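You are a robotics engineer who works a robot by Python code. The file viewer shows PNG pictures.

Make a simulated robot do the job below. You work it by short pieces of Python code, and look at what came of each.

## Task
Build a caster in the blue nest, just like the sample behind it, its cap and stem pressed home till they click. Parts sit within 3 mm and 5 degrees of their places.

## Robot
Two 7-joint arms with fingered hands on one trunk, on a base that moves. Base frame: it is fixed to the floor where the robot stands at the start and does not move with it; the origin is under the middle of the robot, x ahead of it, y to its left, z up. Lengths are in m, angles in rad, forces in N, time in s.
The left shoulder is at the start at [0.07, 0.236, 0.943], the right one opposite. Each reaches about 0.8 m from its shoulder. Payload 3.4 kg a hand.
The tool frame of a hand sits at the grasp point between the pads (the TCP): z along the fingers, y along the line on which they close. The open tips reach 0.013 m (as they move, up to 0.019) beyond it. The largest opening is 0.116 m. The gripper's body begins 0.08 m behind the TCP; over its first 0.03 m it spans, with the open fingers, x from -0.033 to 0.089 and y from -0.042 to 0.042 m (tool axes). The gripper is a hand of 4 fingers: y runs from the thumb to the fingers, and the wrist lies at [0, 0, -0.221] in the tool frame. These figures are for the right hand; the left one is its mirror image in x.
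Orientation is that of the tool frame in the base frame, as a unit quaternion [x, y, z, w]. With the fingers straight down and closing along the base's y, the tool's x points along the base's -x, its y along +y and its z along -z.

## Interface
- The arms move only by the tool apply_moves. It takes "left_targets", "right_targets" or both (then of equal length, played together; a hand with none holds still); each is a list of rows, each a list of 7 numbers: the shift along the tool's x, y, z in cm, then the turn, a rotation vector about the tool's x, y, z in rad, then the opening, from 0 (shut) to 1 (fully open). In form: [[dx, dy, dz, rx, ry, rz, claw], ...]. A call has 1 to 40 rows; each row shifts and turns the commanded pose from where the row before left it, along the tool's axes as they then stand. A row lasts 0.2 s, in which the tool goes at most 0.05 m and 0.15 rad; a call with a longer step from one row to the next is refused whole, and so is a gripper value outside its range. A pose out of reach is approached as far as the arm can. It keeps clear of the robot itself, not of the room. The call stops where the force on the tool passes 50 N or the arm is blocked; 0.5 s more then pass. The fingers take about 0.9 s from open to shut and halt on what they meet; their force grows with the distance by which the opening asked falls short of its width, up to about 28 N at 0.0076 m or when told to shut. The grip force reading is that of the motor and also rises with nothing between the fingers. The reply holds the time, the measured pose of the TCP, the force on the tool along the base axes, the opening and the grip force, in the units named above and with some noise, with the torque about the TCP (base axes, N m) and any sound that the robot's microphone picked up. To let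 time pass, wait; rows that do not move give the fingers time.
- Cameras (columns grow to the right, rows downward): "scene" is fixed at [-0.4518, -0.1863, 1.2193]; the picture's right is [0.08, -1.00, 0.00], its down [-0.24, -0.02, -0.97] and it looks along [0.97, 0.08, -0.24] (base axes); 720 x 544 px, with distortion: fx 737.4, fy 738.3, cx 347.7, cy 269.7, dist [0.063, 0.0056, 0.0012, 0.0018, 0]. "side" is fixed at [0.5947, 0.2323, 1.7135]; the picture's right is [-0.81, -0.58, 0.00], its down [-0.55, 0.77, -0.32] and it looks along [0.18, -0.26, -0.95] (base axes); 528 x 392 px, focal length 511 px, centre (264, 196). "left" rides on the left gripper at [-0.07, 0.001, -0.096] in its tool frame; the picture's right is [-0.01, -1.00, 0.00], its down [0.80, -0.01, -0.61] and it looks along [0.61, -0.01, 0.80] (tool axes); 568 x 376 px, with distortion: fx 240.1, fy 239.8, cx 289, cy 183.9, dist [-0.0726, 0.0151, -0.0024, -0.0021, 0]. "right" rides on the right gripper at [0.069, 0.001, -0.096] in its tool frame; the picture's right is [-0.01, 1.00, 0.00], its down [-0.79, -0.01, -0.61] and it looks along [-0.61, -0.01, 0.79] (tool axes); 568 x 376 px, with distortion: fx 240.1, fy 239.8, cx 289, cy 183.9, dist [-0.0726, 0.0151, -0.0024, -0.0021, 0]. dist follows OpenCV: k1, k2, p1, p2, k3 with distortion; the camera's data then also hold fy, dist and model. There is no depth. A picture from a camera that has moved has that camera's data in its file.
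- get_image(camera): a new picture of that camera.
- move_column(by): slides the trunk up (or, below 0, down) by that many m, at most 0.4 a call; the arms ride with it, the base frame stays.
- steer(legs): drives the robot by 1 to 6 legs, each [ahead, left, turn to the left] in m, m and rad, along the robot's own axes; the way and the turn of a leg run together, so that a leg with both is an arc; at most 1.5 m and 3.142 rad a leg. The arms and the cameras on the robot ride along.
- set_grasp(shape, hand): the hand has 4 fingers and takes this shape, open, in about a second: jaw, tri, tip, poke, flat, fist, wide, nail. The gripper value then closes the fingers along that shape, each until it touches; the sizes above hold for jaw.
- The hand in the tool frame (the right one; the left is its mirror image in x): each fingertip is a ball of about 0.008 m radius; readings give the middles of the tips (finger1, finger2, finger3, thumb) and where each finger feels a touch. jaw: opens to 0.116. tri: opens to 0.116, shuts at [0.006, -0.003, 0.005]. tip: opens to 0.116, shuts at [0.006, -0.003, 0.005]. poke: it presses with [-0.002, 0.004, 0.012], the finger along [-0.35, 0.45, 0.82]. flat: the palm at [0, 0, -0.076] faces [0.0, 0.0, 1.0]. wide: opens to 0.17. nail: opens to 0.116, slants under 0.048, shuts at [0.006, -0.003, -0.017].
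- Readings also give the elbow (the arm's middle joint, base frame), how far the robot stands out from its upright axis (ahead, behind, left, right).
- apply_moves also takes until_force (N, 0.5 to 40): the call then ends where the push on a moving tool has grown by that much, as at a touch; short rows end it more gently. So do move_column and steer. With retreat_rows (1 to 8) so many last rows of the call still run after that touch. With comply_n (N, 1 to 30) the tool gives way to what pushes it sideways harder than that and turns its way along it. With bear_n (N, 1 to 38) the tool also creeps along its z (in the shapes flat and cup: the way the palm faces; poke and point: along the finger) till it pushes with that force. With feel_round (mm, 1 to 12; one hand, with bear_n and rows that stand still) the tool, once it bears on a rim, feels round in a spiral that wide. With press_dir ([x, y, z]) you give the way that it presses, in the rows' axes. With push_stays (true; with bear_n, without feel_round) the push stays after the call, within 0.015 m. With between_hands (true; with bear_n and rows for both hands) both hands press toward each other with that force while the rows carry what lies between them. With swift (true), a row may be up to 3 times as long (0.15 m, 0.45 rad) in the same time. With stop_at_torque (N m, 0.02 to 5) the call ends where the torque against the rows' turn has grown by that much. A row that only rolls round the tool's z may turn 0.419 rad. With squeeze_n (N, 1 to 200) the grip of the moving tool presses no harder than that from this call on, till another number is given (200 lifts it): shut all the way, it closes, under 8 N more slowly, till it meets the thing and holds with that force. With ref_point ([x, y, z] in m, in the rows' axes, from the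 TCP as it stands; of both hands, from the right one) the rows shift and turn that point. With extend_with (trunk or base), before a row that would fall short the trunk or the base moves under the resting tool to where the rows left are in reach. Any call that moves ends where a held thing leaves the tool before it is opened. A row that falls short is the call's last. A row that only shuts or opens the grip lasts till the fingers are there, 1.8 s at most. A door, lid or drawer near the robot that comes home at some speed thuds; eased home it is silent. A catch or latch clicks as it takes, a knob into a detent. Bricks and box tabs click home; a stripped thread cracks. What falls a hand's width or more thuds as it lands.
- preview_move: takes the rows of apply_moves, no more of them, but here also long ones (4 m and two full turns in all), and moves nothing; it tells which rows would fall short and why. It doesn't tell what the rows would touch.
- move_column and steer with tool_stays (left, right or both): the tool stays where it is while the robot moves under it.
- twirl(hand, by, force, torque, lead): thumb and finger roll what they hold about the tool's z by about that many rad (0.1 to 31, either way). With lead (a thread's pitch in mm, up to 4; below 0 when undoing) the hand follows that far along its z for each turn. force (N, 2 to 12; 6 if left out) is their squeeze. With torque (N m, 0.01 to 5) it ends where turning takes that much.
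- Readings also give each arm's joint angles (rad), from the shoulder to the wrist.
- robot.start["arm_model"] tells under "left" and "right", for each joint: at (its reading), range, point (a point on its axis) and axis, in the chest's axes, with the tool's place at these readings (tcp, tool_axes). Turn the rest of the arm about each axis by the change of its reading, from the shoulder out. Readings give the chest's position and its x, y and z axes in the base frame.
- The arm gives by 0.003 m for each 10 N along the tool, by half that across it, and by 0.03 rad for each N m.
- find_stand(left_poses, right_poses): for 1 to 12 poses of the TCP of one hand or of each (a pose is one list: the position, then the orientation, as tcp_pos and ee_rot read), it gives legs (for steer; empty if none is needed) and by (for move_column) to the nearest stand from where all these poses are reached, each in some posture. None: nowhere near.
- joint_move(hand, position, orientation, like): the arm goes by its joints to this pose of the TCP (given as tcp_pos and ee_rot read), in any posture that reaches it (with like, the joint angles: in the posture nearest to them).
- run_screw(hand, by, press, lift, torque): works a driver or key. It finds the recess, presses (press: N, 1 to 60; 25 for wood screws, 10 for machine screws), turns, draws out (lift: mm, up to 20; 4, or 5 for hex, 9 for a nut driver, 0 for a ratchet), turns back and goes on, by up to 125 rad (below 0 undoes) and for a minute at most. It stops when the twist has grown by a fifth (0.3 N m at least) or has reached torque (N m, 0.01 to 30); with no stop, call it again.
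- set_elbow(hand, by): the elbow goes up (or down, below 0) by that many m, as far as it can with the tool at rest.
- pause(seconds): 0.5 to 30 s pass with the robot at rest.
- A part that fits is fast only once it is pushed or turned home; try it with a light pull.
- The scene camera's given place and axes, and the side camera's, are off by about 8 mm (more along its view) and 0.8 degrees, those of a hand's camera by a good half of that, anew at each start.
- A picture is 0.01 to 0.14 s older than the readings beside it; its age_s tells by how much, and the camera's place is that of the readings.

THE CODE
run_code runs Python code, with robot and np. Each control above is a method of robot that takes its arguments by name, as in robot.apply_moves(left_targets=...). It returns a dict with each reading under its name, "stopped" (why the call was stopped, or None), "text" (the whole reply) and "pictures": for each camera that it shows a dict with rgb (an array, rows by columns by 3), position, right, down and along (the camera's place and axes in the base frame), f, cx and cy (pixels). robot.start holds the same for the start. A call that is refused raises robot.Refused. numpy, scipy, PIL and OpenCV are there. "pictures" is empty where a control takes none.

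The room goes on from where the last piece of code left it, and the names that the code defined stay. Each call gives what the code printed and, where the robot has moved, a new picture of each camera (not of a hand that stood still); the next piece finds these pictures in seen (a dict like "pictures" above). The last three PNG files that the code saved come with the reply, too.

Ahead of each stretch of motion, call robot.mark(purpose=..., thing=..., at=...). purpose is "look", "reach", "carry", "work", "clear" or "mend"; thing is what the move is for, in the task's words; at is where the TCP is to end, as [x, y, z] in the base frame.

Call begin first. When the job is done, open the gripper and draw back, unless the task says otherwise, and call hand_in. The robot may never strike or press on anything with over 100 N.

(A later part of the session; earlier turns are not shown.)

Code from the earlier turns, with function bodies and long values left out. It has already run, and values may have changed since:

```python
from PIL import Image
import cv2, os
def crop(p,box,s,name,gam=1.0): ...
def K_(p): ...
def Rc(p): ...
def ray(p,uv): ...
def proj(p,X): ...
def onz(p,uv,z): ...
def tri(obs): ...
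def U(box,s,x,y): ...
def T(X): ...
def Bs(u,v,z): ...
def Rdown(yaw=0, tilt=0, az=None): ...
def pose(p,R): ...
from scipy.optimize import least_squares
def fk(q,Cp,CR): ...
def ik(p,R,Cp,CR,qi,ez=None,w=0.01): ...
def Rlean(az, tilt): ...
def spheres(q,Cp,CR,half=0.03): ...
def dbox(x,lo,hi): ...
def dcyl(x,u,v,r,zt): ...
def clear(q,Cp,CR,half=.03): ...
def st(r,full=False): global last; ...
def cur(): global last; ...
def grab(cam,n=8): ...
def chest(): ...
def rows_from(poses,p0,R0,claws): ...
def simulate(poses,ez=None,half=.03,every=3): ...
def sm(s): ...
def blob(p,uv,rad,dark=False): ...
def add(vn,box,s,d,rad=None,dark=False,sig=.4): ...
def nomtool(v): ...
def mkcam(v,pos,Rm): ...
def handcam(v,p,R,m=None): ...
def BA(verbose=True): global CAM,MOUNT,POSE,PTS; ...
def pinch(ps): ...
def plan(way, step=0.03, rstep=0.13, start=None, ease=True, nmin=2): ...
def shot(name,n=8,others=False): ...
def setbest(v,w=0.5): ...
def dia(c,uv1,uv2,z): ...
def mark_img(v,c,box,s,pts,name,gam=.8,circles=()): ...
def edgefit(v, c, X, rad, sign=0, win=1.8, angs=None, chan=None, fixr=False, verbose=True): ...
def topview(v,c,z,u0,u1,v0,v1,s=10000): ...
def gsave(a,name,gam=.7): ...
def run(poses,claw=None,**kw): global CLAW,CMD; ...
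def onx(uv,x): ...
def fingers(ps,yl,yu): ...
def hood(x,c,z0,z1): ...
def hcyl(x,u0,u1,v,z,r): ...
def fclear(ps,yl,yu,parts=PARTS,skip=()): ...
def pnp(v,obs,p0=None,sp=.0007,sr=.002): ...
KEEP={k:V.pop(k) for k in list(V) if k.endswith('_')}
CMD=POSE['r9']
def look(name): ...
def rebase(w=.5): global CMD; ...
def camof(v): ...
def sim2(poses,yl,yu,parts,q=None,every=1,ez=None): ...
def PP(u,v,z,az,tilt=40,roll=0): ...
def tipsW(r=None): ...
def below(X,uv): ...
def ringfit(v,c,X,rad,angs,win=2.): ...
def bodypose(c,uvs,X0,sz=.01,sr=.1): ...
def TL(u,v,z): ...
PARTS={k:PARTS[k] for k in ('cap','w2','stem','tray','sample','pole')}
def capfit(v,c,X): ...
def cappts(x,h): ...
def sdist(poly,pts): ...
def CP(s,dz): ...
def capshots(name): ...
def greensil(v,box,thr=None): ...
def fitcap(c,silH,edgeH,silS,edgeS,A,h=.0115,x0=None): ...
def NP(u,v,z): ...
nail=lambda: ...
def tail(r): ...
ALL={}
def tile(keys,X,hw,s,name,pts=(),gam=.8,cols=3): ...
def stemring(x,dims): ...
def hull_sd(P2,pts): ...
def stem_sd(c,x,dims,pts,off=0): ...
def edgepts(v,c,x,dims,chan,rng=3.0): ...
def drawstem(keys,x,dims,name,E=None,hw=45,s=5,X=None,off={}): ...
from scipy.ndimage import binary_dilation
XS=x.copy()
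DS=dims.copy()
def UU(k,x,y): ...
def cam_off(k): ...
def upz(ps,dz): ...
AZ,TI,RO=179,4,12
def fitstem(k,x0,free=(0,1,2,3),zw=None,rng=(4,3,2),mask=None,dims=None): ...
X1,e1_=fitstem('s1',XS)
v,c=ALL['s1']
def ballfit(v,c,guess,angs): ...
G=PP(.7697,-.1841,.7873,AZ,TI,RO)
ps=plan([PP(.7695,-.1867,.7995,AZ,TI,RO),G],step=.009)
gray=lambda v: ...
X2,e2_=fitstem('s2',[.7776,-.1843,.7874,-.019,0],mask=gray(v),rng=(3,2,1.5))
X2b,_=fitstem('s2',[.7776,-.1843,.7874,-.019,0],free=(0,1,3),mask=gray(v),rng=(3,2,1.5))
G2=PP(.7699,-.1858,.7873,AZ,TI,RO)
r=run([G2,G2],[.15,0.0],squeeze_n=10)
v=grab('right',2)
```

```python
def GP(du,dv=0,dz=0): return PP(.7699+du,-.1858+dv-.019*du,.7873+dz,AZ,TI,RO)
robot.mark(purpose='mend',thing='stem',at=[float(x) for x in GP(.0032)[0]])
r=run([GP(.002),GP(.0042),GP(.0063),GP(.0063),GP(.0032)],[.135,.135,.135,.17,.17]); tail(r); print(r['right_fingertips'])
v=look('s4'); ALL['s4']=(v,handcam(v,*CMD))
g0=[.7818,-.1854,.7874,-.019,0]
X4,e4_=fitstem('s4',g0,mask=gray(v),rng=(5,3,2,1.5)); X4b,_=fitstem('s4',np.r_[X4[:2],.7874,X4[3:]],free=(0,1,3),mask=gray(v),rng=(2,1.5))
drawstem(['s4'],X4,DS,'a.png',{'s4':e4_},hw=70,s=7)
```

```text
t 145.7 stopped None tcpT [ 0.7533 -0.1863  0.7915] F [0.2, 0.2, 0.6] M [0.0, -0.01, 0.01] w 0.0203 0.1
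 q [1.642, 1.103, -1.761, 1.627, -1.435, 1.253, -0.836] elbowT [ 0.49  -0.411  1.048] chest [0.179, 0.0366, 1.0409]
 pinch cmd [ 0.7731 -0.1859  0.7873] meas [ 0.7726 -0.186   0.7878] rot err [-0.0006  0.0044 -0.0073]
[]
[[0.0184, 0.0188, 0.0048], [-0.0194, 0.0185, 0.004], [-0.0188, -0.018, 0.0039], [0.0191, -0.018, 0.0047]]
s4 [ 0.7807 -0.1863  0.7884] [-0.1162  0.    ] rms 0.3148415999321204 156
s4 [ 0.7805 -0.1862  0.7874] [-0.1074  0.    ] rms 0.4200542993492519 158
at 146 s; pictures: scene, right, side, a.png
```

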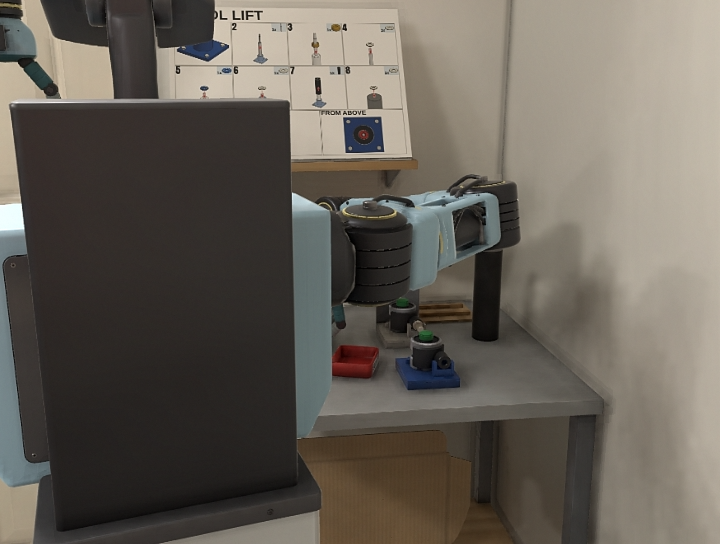

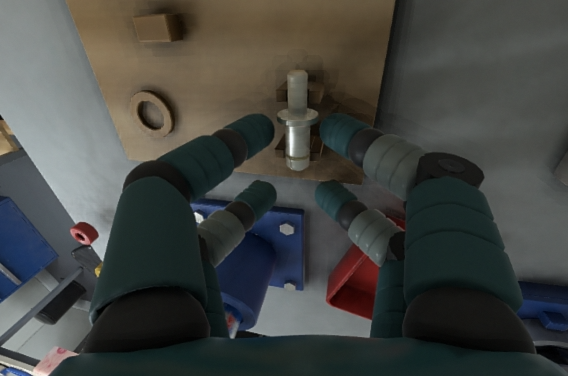

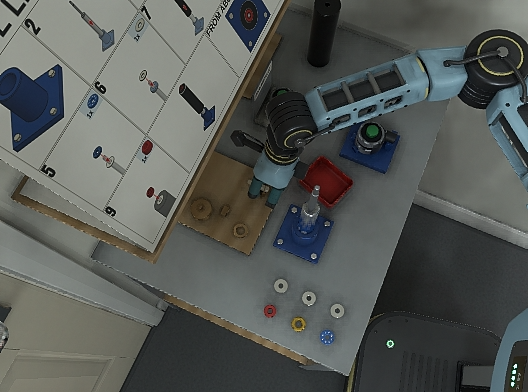

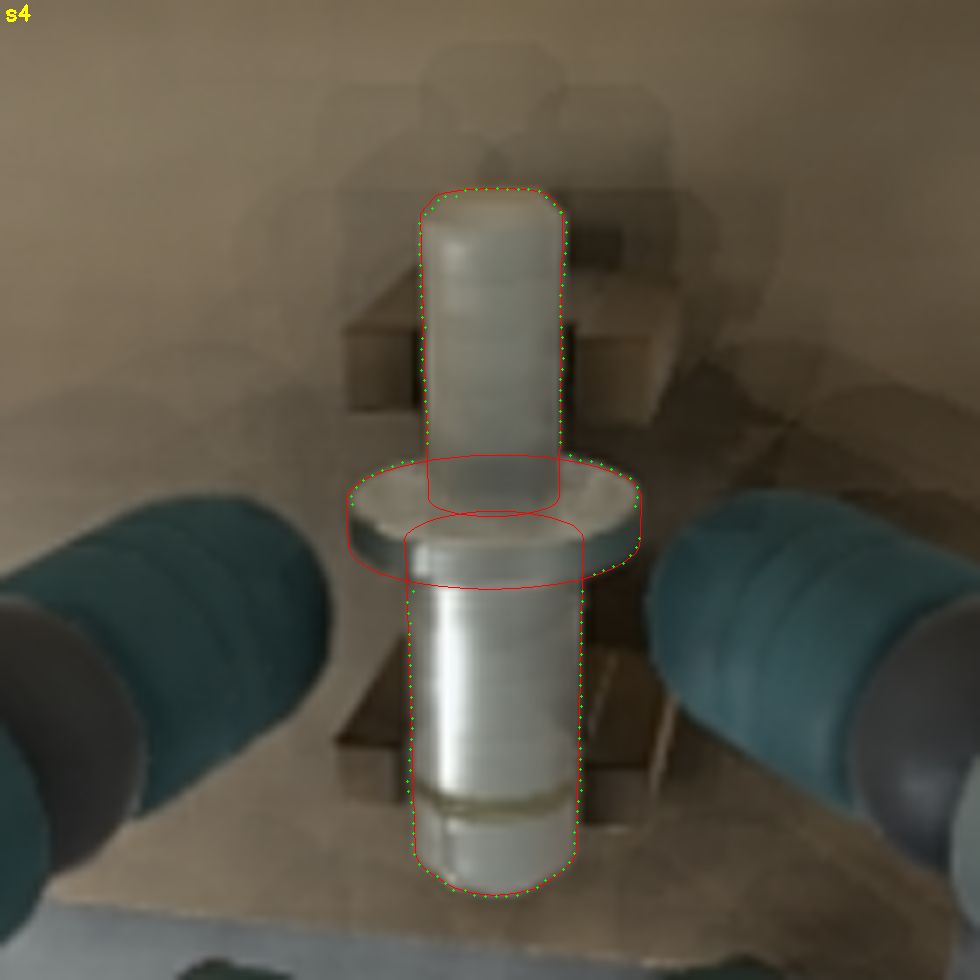

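```python
G3=GP(.0024,-.0002,.0004)
robot.mark(purpose='reach',thing='stem',at=[float(x) for x in G3[0]])
r=run([G3,G3],[.14,0.0],squeeze_n=10); tail(r); print(r['right_fingertips'])
v=grab('right',2); v['cmd']=CMD; KEEP['s5']=v; ALL['s5']=(v,handcam(v,*CMD))
drawstem(['s5'],X4,DS,'a.png',hw=70,s=7)
```

```text
t 147.1 stopped None tcpT [ 0.7517 -0.1857  0.7921] F [-0.4, -0.2, -0.1] M [0.01, -0.03, 0.02] w 0.006 7.5
 q [1.644, 1.107, -1.759, 1.632, -1.435, 1.257, -0.834] elbowT [ 0.491 -0.411  1.047] chest [0.179, 0.0366, 1.0409]
 pinch cmd [ 0.7723 -0.186   0.7877] meas [ 0.771  -0.1854  0.7884] rot err [-0.0006  0.0044 -0.0073]
  right_touch [[0.0203, 0.006, 0.0058], None, None, [0.0198, -0.0053, 0.0051]]
[]
[[0.0192, 0.0124, 0.0053], [-0.0195, 0.0061, 0.005], [-0.0185, -0.0075, 0.004], [0.0186, -0.0129, 0.0031]]
at 147 s; pictures: scene, right, side, a.png
```

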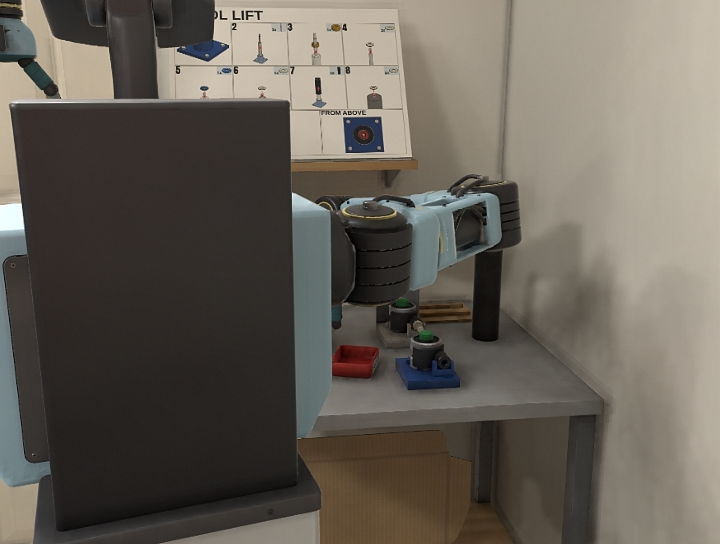

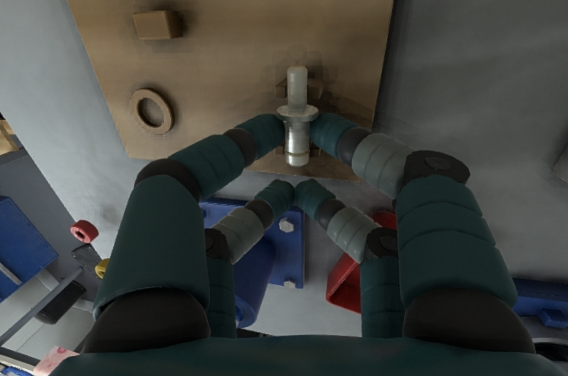

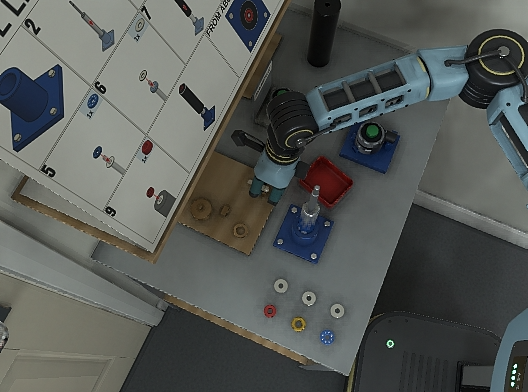

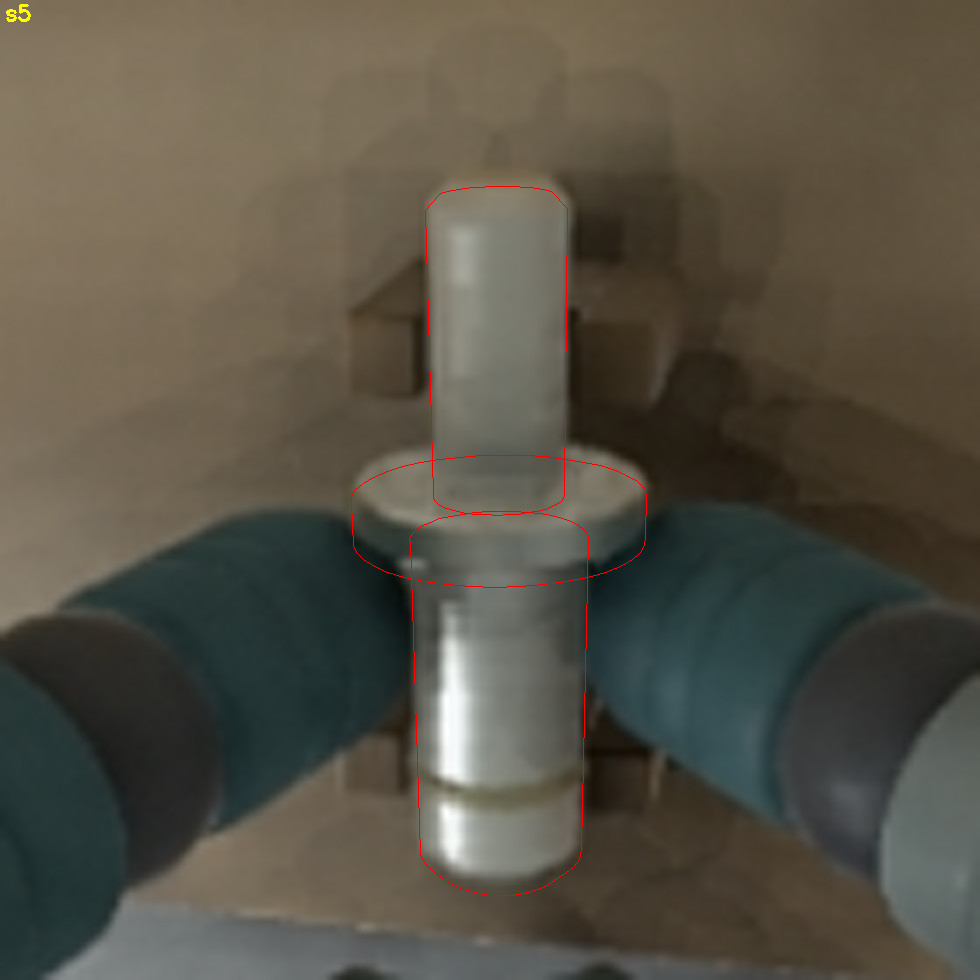

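```python
AZ2,RO2=179.6,6
def IP(u,v,z,az=None,ti=None): return PP(u,v,z,AZ2 if az is None else az,TI if ti is None else ti,RO2)
pre=IP(.5368,-.3797,.7998)
l1=[GP(.0026,-.0004,.004),GP(.0028,-.001,.012)]
ps=l1+plan([PP(.762,-.215,.828,AZ,TI,RO),PP(.69,-.27,.842,AZ,TI,RO),PP(.585,-.30,.84,AZ2,TI,8),IP(.535,-.355,.815),pre],start=l1[-1],step=.032)
cas={'caster':lambda c:max(np.hypot(c[0]-.6185,c[1]+.3613)-.034,c[2]-.836),'socket':lambda c:max(np.hypot(c[1]+.3797,c[2]-.80)-.018,.569-c[0],c[0]-.6),'pole':PARTS['pole'],'bin':lambda c:max(abs(c[0]-.66)-.05,abs(c[1]+.25)-.055,c[2]-.795)}
bad_=[]
for p_ in ps[2:]:
    o=fclear(p_,.008,.0125,cas); tip=T(p_[0]+p_[1]@[.045,0,.005]); d=min(f(tip) for f in cas.values())
    if any(x_[0]<8 for x_ in o.values()) or d<.005: bad_.append((pinch(p_),o,d))
print(len(ps),bad_)
assert not bad_
robot.mark(purpose='carry',thing='stem',at=[float(x) for x in pre[0]])
r=run(ps,0.0); tail(r); print(r['right_fingertips'])
v=grab('right',3); v['cmd']=CMD; KEEP['s6']=v; ALL['s6']=(v,handcam(v,*CMD)); s6=grab('scene',4)
crop(v,(225,10,365,190),6,'a.png',.6); crop(s6,(405,320,485,400),11,'b.png',.6)
```

```text
16 [(array([ 0.6181, -0.2886,  0.8411]), {'caster': (3.0, (0.019, 1))}, np.float64(0.04251064312748838)), (array([ 0.5907, -0.2973,  0.8403]), {'caster': (4.0, (0.019, 1))}, np.float64(0.029620478229441263))]
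Traceback (most recent call last):
  File "code100", line 12, in <module>
    assert not bad_
           ^^^^^^^^
AssertionError
at 147 s; pictures: none, as the robot has not moved
```

```python
ps=l1+plan([PP(.762,-.215,.828,AZ,TI,RO),PP(.69,-.258,.843,AZ,TI,RO),PP(.578,-.283,.843,AZ2,TI,8),IP(.531,-.35,.817),pre],start=l1[-1],step=.032)
bad_=[]
for p_ in ps[2:]:
    o=fclear(p_,.008,.0125,cas); tip=T(p_[0]+p_[1]@[.045,0,.005]); d=min(f(tip) for f in cas.values())
    if any(x_[0]<10 for x_ in o.values()) or d<.005: bad_.append((pinch(p_),o,d))
print(len(ps),bad_)
assert not bad_
robot.mark(purpose='carry',thing='stem',at=[float(x) for x in pre[0]])
r=run(ps,0.0); tail(r); print(r['right_fingertips'])
v=grab('right',3); v['cmd']=CMD; KEEP['s6']=v; ALL['s6']=(v,handcam(v,*CMD)); s6=grab('scene',4)
crop(v,(225,10,365,190),6,'a.png',.6); crop(s6,(405,320,485,400),11,'b.png',.6)
```

```text
16 []
t 151.1 stopped None tcpT [ 0.5165 -0.3785  0.8035] F [0.4, 0.2, 0.0] M [-0.05, -0.01, 0.01] w 0.0053 9.7
 q [1.747, 2.25, -1.751, 2.354, -1.6, 1.52, -1.234] elbowT [ 0.204 -0.474  1.013] chest [0.1788, 0.0373, 1.0448]
 pinch cmd [ 0.5368 -0.3797  0.7998] meas [ 0.5358 -0.3783  0.7998] rot err [ 0.0006  0.0053 -0.0023]
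  right_touch [[0.0194, 0.0057, 0.0051], None, None, [0.019, -0.0049, 0.0052]]
[]
[[0.0186, 0.011, 0.0042], [-0.0192, 0.0053, 0.0043], [-0.0195, -0.0062, 0.0044], [0.0188, -0.011, 0.004]]
at 151 s; pictures: scene, right, side, a.png, b.png
```

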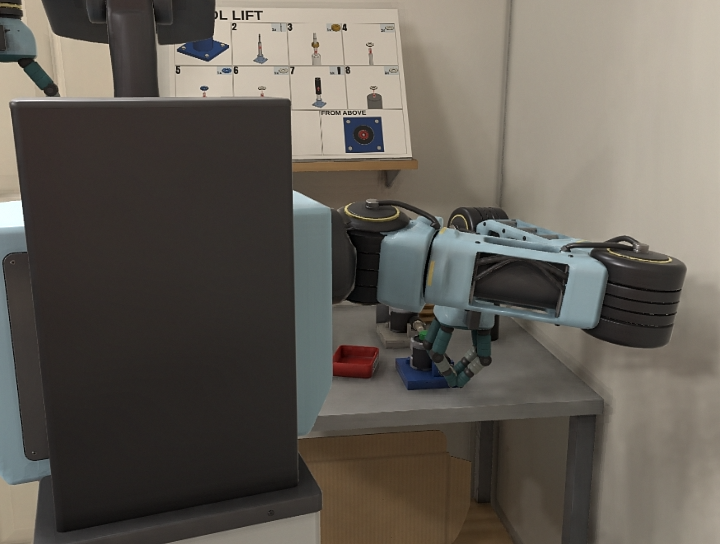

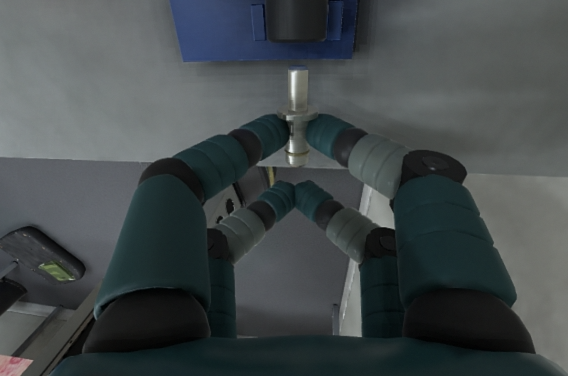

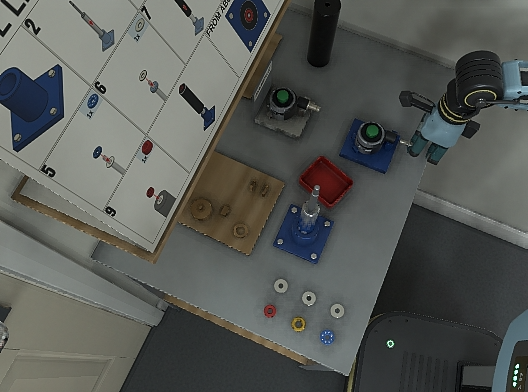

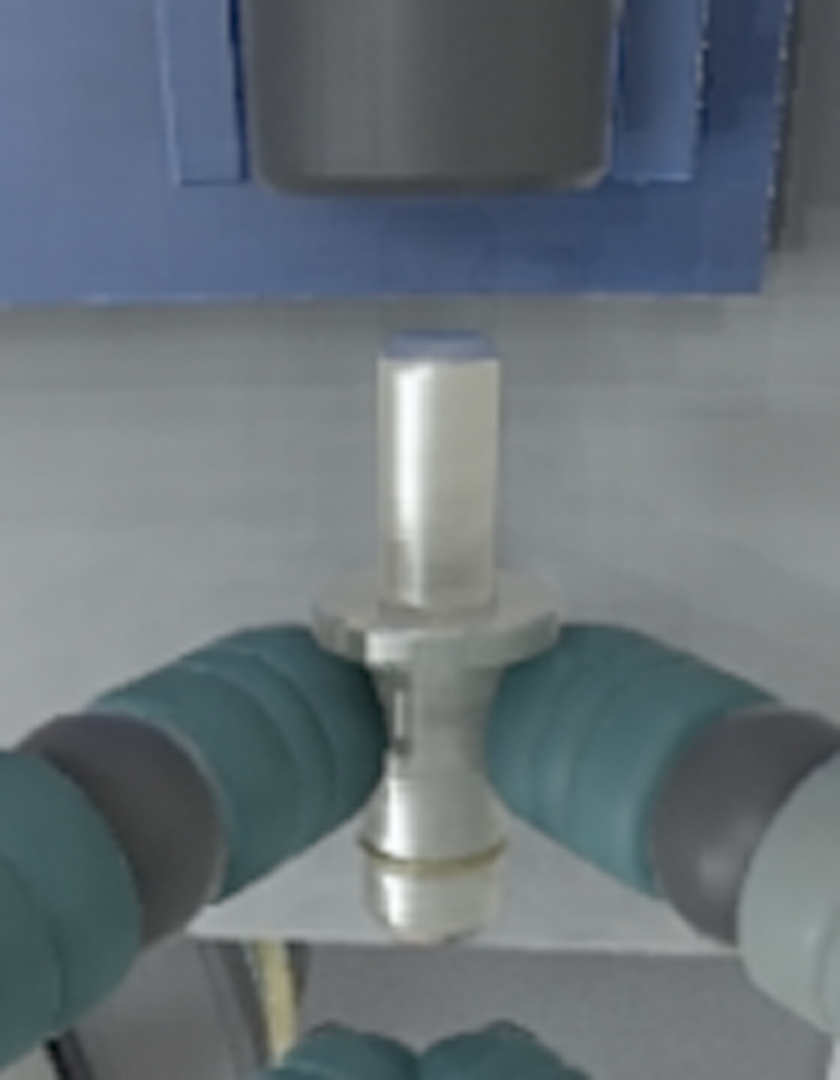

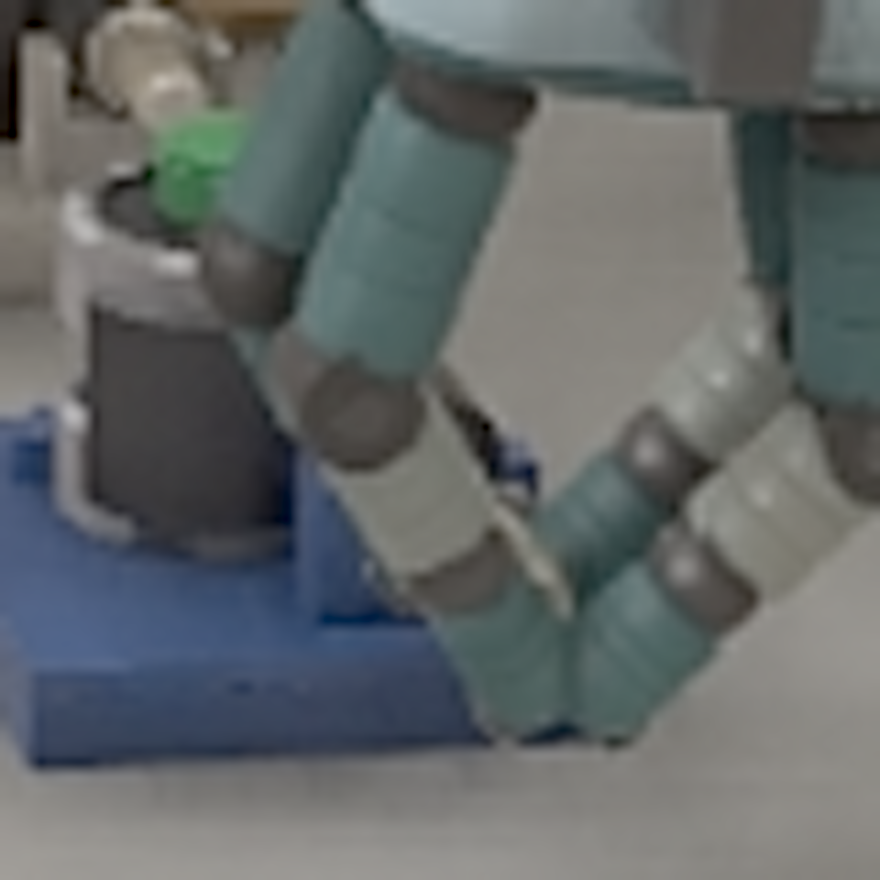

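```python
v,c=ALL['s6']; B6=(225,10,365,190); u6=lambda x,y:np.array(U(B6,6,x,y))
print('pin tip',T(onz(c,u6(440,345),.7998)),'socket face',T(onz(c,u6(432,192),.7998)),'edges',T(onz(c,u6(250,120),.7998)),T(onz(c,u6(613,120),.7998)),'cam',T(c['position']))
print('cheek fronts',T(onz(c,u6(175,183),.801)),T(onz(c,u6(247,183),.801)),T(onz(c,u6(615,181),.801)),T(onz(c,u6(695,180),.801)),'nest corner',T(onz(c,u6(765,292),.776)))
sil=np.array([u6(*p) for p in [(379,380),(379,450),(380,520),(500,380),(498,450),(496,520),(440,329),(410,331),(470,331),(312,615),(563,617),(340,583),(535,583),(345,655),(530,657),(362,850),(365,895),(505,850),(502,895),(432,942),(400,935),(465,937)]])
def fs(y): return stem_sd(c,y,DS,sil)
y0=np.array([.546,-.3797,.7998,.009,0]); sc=np.array([1e-3]*3+[.02,.02])
s_=least_squares(lambda d:fs(y0+d*sc),np.zeros(5),jac=lambda d:np.array([(fs(y0+(d+h)*sc)-fs(y0+(d-h)*sc))/.04 for h in np.eye(5)*.02]).T); X6=y0+s_.x*sc
print(X6[:3],np.degrees(X6[3:]),np.round(s_.fun,1))
drawstem(['s6'],X6,DS,'a.png',hw=60,s=8)
crop(v,(240,0,370,75),9,'b.png',.5)
```

```text
pin tip [ 0.5624 -0.3802  0.7998] socket face [ 0.5713 -0.3797  0.7998] edges [ 0.5753 -0.3685  0.7998] [ 0.5751 -0.3906  0.7998] cam [ 0.5753 -0.3878  0.9014]
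cheek fronts [ 0.572  -0.3638  0.801 ] [ 0.5719 -0.3684  0.801 ] [ 0.5719 -0.3909  0.801 ] [ 0.572  -0.3957  0.801 ] nest corner [ 0.5635 -0.4037  0.776 ]
[ 0.5461 -0.38    0.7995] [-0.321 -2.881] [ 0.1  0.2  0.1  0.1  0.1  0.1  0.4  0.2  0.2 -0.1  0.  -0.9 -0.7 -0.1
  0.1  0.2 -0.2  0.  -0.2 -0.1 -0.4 -0.2]
at 151 s; pictures: a.png, b.png
```

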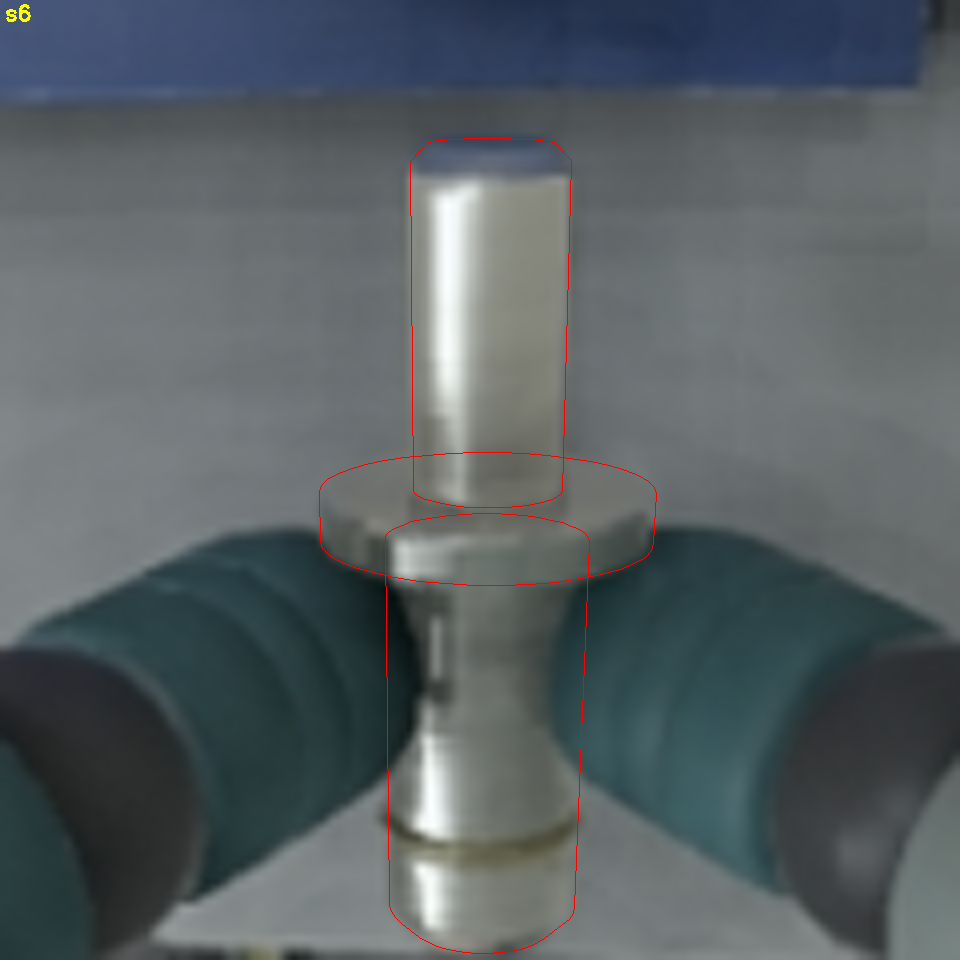

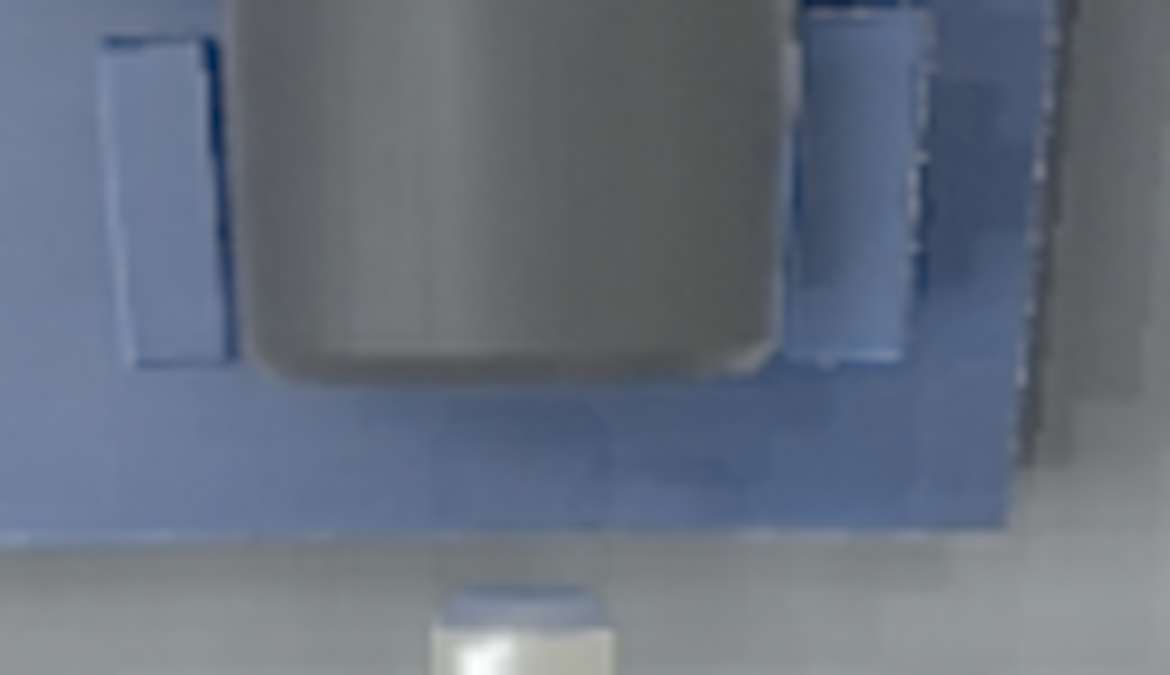

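```python
ims=[]
for k,lo,hi in (('s5',20,190),('s6',60,230)):
    a=ALL[k][0]['f32'][58:174,268:328]; a=cv2.resize(a,None,fx=10,fy=10,interpolation=cv2.INTER_CUBIC); a=(np.clip((a-lo)/(hi-lo),0,1)*255).astype(np.uint8).copy()
    for y in range(0,1160,100): cv2.line(a,(0,y),(25,y),(255,255,0),1); cv2.putText(a,str(y),(28,y+5),0,.4,(255,255,0),1)
    ims.append(a)
Image.fromarray(np.hstack(ims)).save('a.png')
for k in ('s5','s6'):
    f=ALL[k][0]['f32']; print(k); print(np.round(f[108:128,299:302].mean((1,2))).astype(int)); print(np.round((f[148:170,296:301,1]-f[148:170,296:301,2]).mean(1)).astype(int))
```

```text
s5
[65 74 75 76 78 81 87 95 96 84 81 82 82 81 78 85 84 82 81 82]
[ 9  9  9 10 12 17 20 21 18 14 11 10 10 10 10 10 10  9 10 11 11 11]
s6
[ 84  85  87  82  79  83  90 101  90  81  82  83  82  82  78  76  73  71
  72  70]
[ 6  6  6  8 11 17 20 19 15 11  8  8  8  8  8  8  8  7  5  2 -1 -2]
at 151 s; pictures: a.png
```

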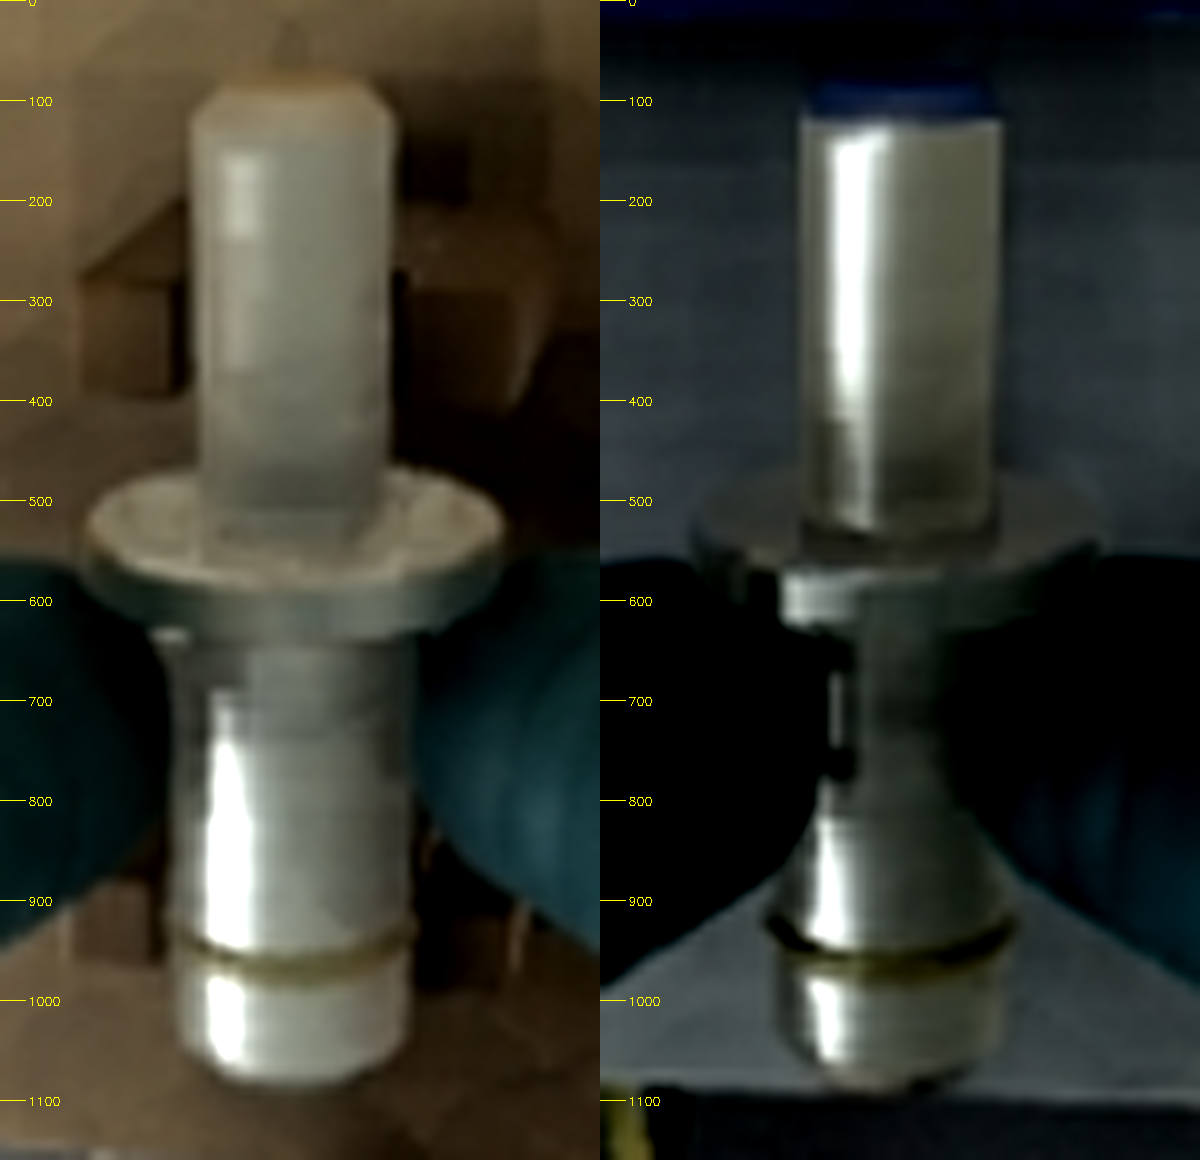

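```python
def JP(u,dv=0,dz=0,ti=6.5): return IP(u,-.3792+dv,.8000+dz,180.1,ti)
us=[.540,.543,.545,.5465,.548,.5495,.551,.553,.555,.557,.559,.5605,.562]
robot.mark(purpose='carry',thing='stem',at=[float(x) for x in JP(.562)[0]])
r=run([JP(u) for u in us],0.0,until_force=3.5); tail(r); print(r['right_fingertips'],'F table',T(np.array(r['right_ft_force'])))
v=grab('right',3); v['cmd']=CMD; KEEP['s7']=v; ALL['s7']=(v,handcam(v,*CMD)); s7=grab('scene',3)
crop(v,(225,10,365,190),6,'a.png',.6); crop(s7,(395,320,475,400),11,'b.png',.6)
```

```text
t 154.6 stopped None tcpT [ 0.5435 -0.3792  0.8025] F [-2.7, -1.9, -0.5] M [-0.01, -0.02, -0.01] w 0.0053 9.7
 q [1.751, 2.178, -1.747, 2.306, -1.604, 1.477, -1.222] elbowT [ 0.22  -0.475  1.01 ] chest [0.1785, 0.0365, 1.0405]
 pinch cmd [ 0.562  -0.3792  0.8   ] meas [ 0.5629 -0.3788  0.7997] rot err [ 0.0023  0.0022 -0.0004]
  right_touch [[0.0191, 0.0058, 0.0048], None, None, [0.0186, -0.0045, 0.0051]]
[]
[[0.0186, 0.011, 0.0042], [-0.0192, 0.0053, 0.0043], [-0.0195, -0.0062, 0.0044], [0.0188, -0.011, 0.004]] F table [-3.0287 -1.3142 -0.5   ]
at 155 s; pictures: scene, right, side, a.png, b.png
```

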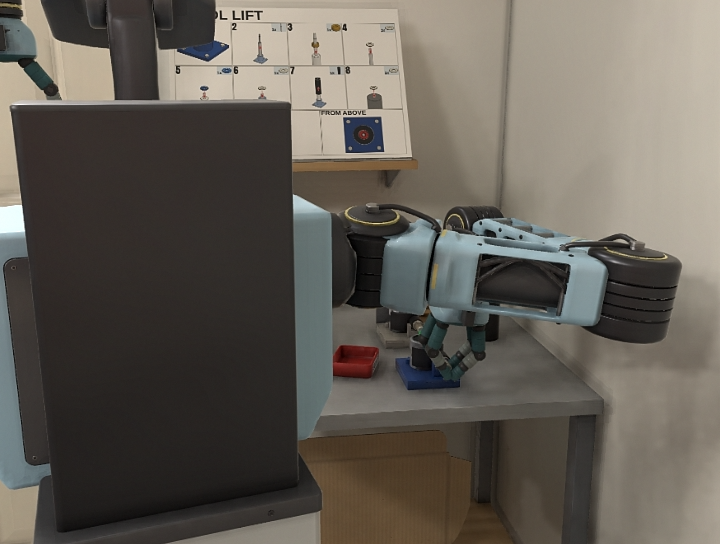

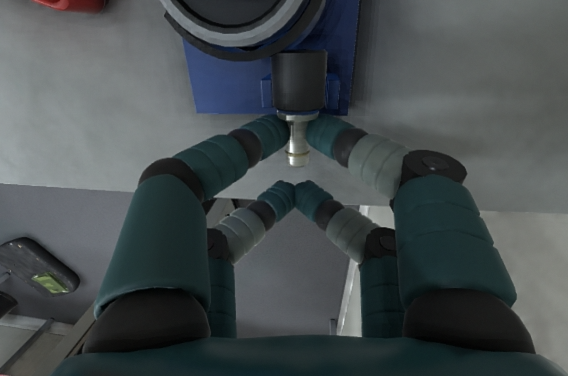

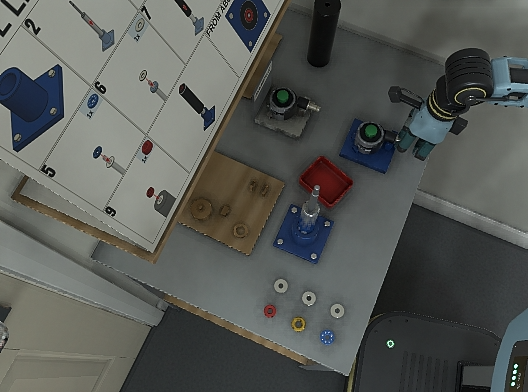

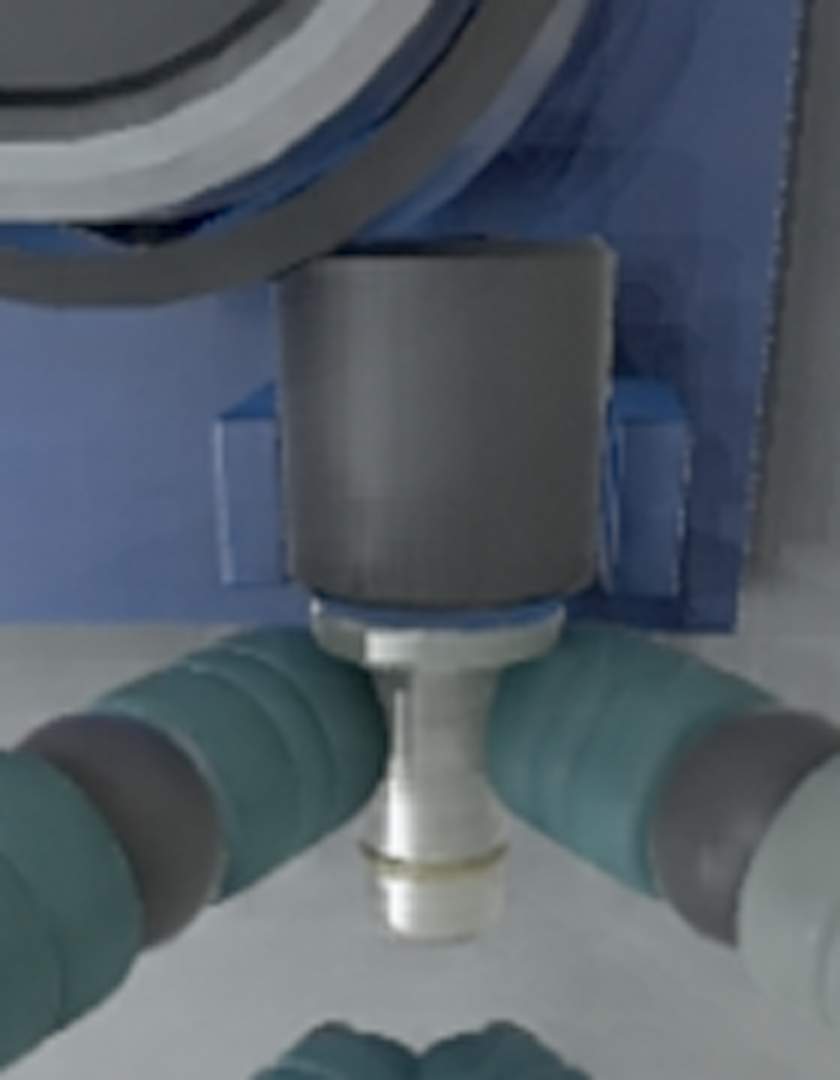

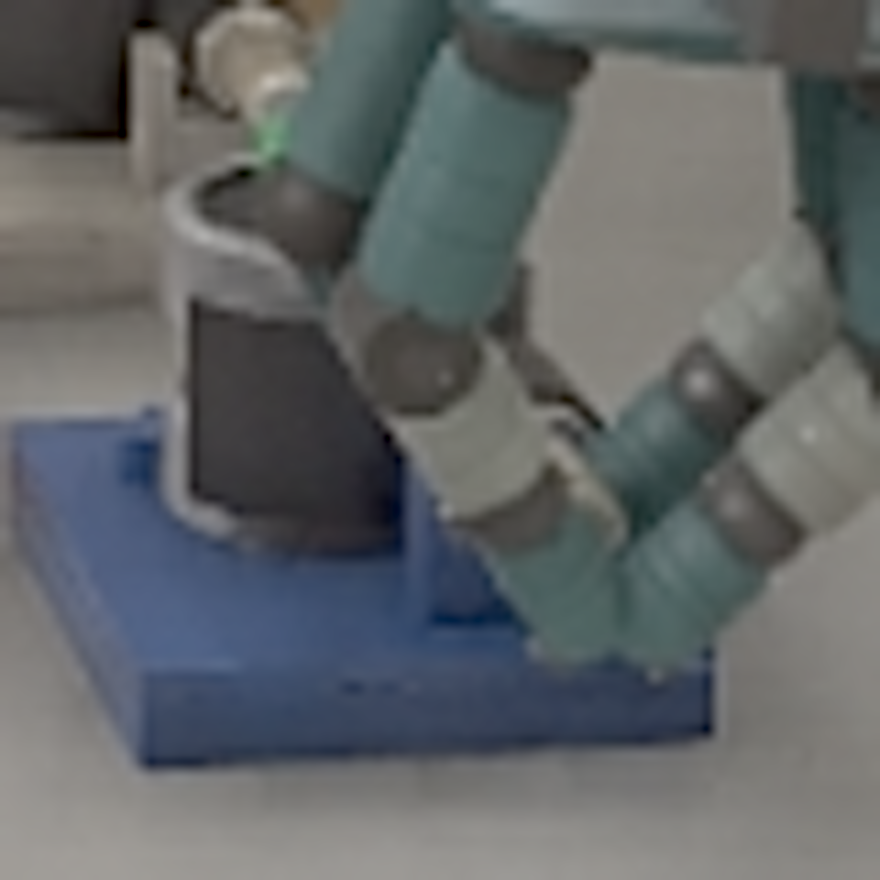

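```python
ps=[JP(.562+d,-.0005,-.08*d) for d in np.arange(.001,.0071,.001)]
robot.mark(purpose='work',thing='stem',at=[float(x) for x in ps[-1][0]])
r=run(ps,0.0,until_force=20,squeeze_n=18); tail(r); print(r['right_fingertips'],'F table',T(np.array(r['right_ft_force'])))
v=grab('right',3); v['cmd']=CMD; KEEP['s8']=v; ALL['s8']=(v,handcam(v,*CMD)); s8=grab('scene',3)
crop(v,(225,10,365,190),6,'a.png',.6); crop(s8,(395,320,475,400),11,'b.png',.6)
```

```text
t 156.3 stopped None tcpT [ 0.5452 -0.3803  0.8045] F [-10.5, -4.5, 2.7] M [-0.03, -0.03, -0.08] w 0.0063 18.1
 q [1.749, 2.155, -1.749, 2.288, -1.602, 1.473, -1.216] elbowT [ 0.228 -0.479  1.012] chest [0.1758, 0.0354, 1.0399]
 pinch cmd [ 0.569  -0.3797  0.7994] meas [ 0.5646 -0.38    0.8017] rot err [ 0.0024  0.0023 -0.0024]
  right_touch [[0.0185, 0.0061, 0.0048], None, None, [0.0173, -0.0054, 0.004]]
  heard snap
['heard: snap']
[[0.0186, 0.011, 0.0042], [-0.0189, 0.0044, 0.0042], [-0.0189, -0.0055, 0.0025], [0.0173, -0.0096, 0.0028]] F table [-11.1935  -2.2816   2.7   ]
at 156 s; pictures: scene, right, side, a.png, b.png
```

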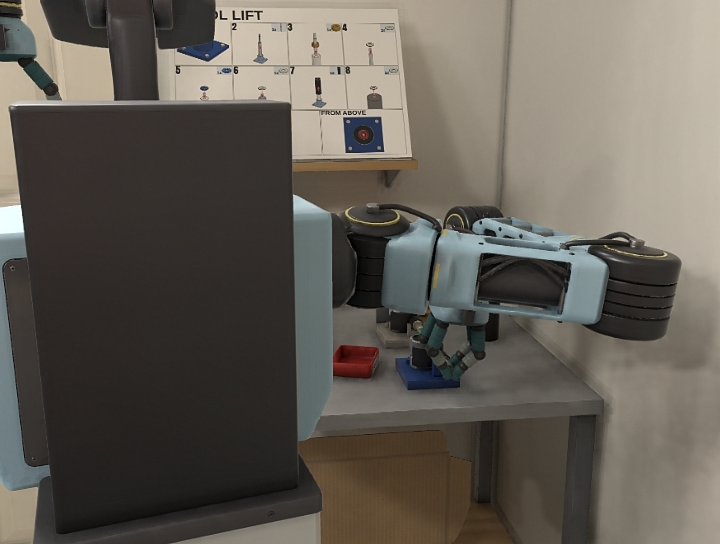

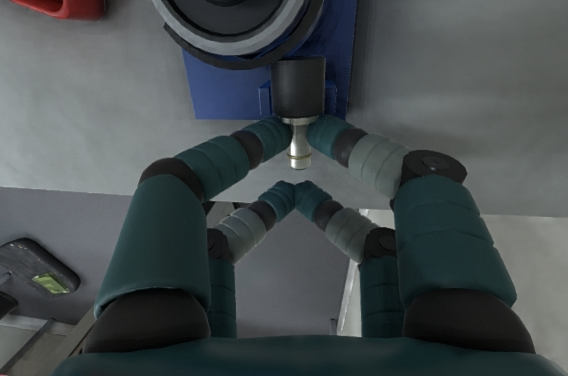

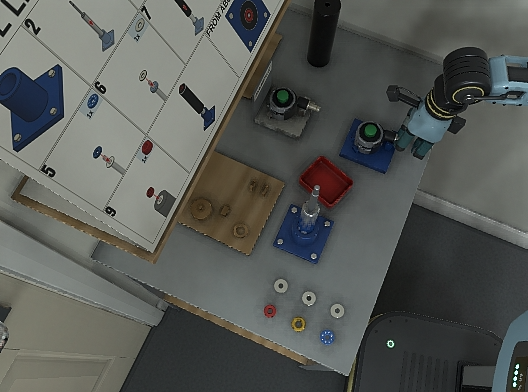

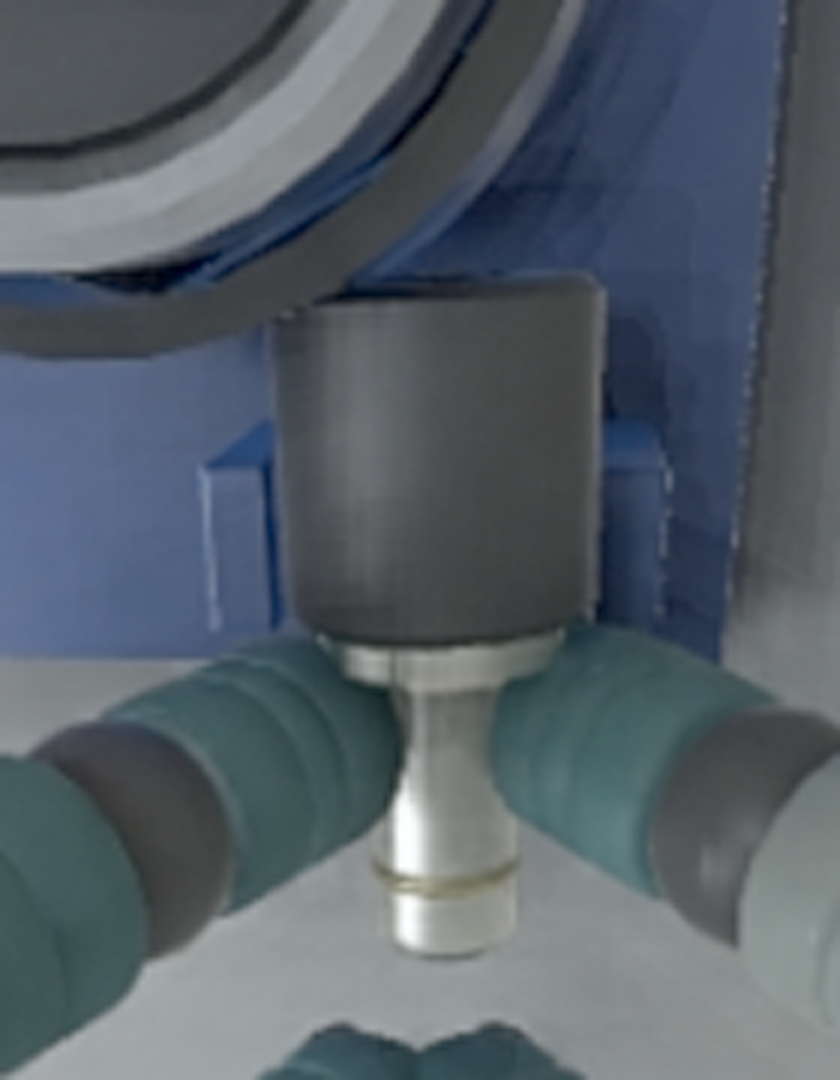

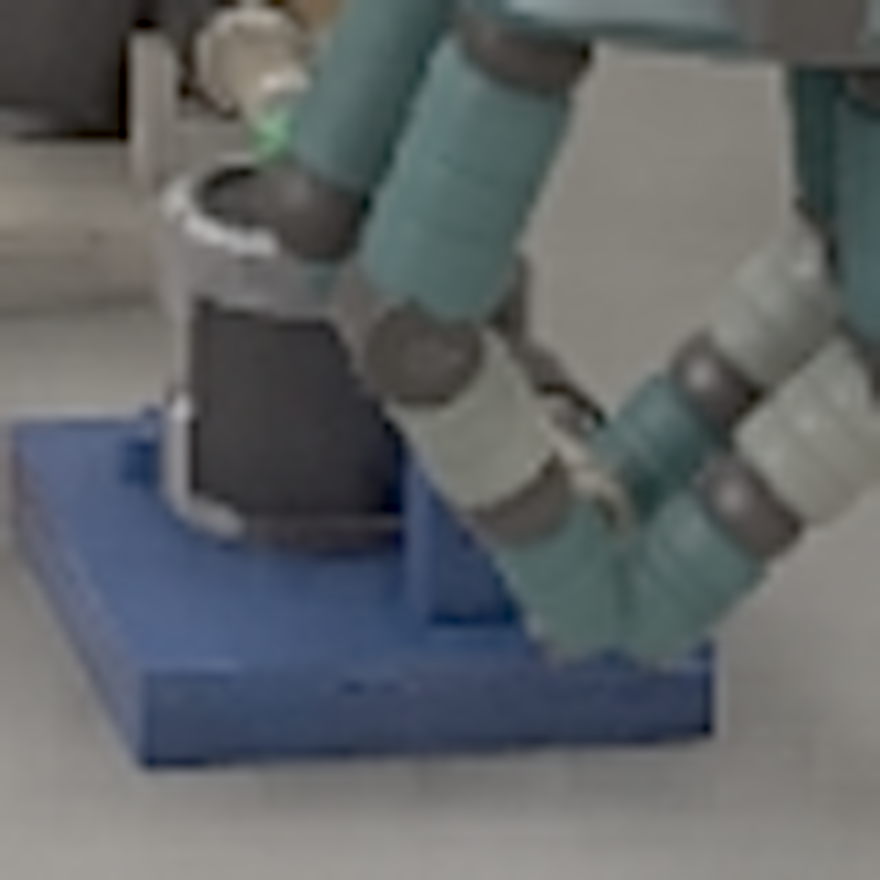

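```python
ps=[JP(.566,-.0006,-.0003),JP(.5637,-.0006,-.0001),JP(.5625,-.0006,-.0001),JP(.5615,-.0006,-.0001),JP(.5615,-.0006,-.0001),JP(.5615,-.0006,-.0001)]
robot.mark(purpose='work',thing='stem',at=[float(x) for x in ps[-1][0]])
r=run(ps,0.0); tail(r); print(r['right_fingertips'],'F table',T(np.array(r['right_ft_force'])))
v=grab('right',3); v['cmd']=CMD; KEEP['s9']=v; ALL['s9']=(v,handcam(v,*CMD)); s9=grab('scene',3)
crop(v,(225,10,365,190),6,'a.png',.6); crop(s9,(395,320,475,400),11,'b.png',.6)
```

```text
t 157.6 stopped None tcpT [ 0.5432 -0.3793  0.8037] F [-0.8, -0.8, 0.0] M [-0.01, 0.01, 0.01] w 0.0063 17.7
 q [1.744, 2.176, -1.742, 2.304, -1.602, 1.471, -1.223] elbowT [ 0.224 -0.478  1.011] chest [0.177, 0.0367, 1.0402]
 pinch cmd [ 0.5615 -0.3798  0.7999] meas [ 0.5626 -0.3789  0.8009] rot err [0.0021 0.0019 0.0035]
  right_mean force [-0.83, -0.75, 0.03]
  right_touch [[0.0181, 0.0059, 0.0048], None, None, [0.0182, -0.0053, 0.0045]]
[]
[[0.0186, 0.011, 0.0042], [-0.0189, 0.0044, 0.0042], [-0.0189, -0.0055, 0.0025], [0.0173, -0.0096, 0.0028]] F table [-0.9454 -0.6215  0.    ]
at 158 s; pictures: scene, side, a.png, b.png
```

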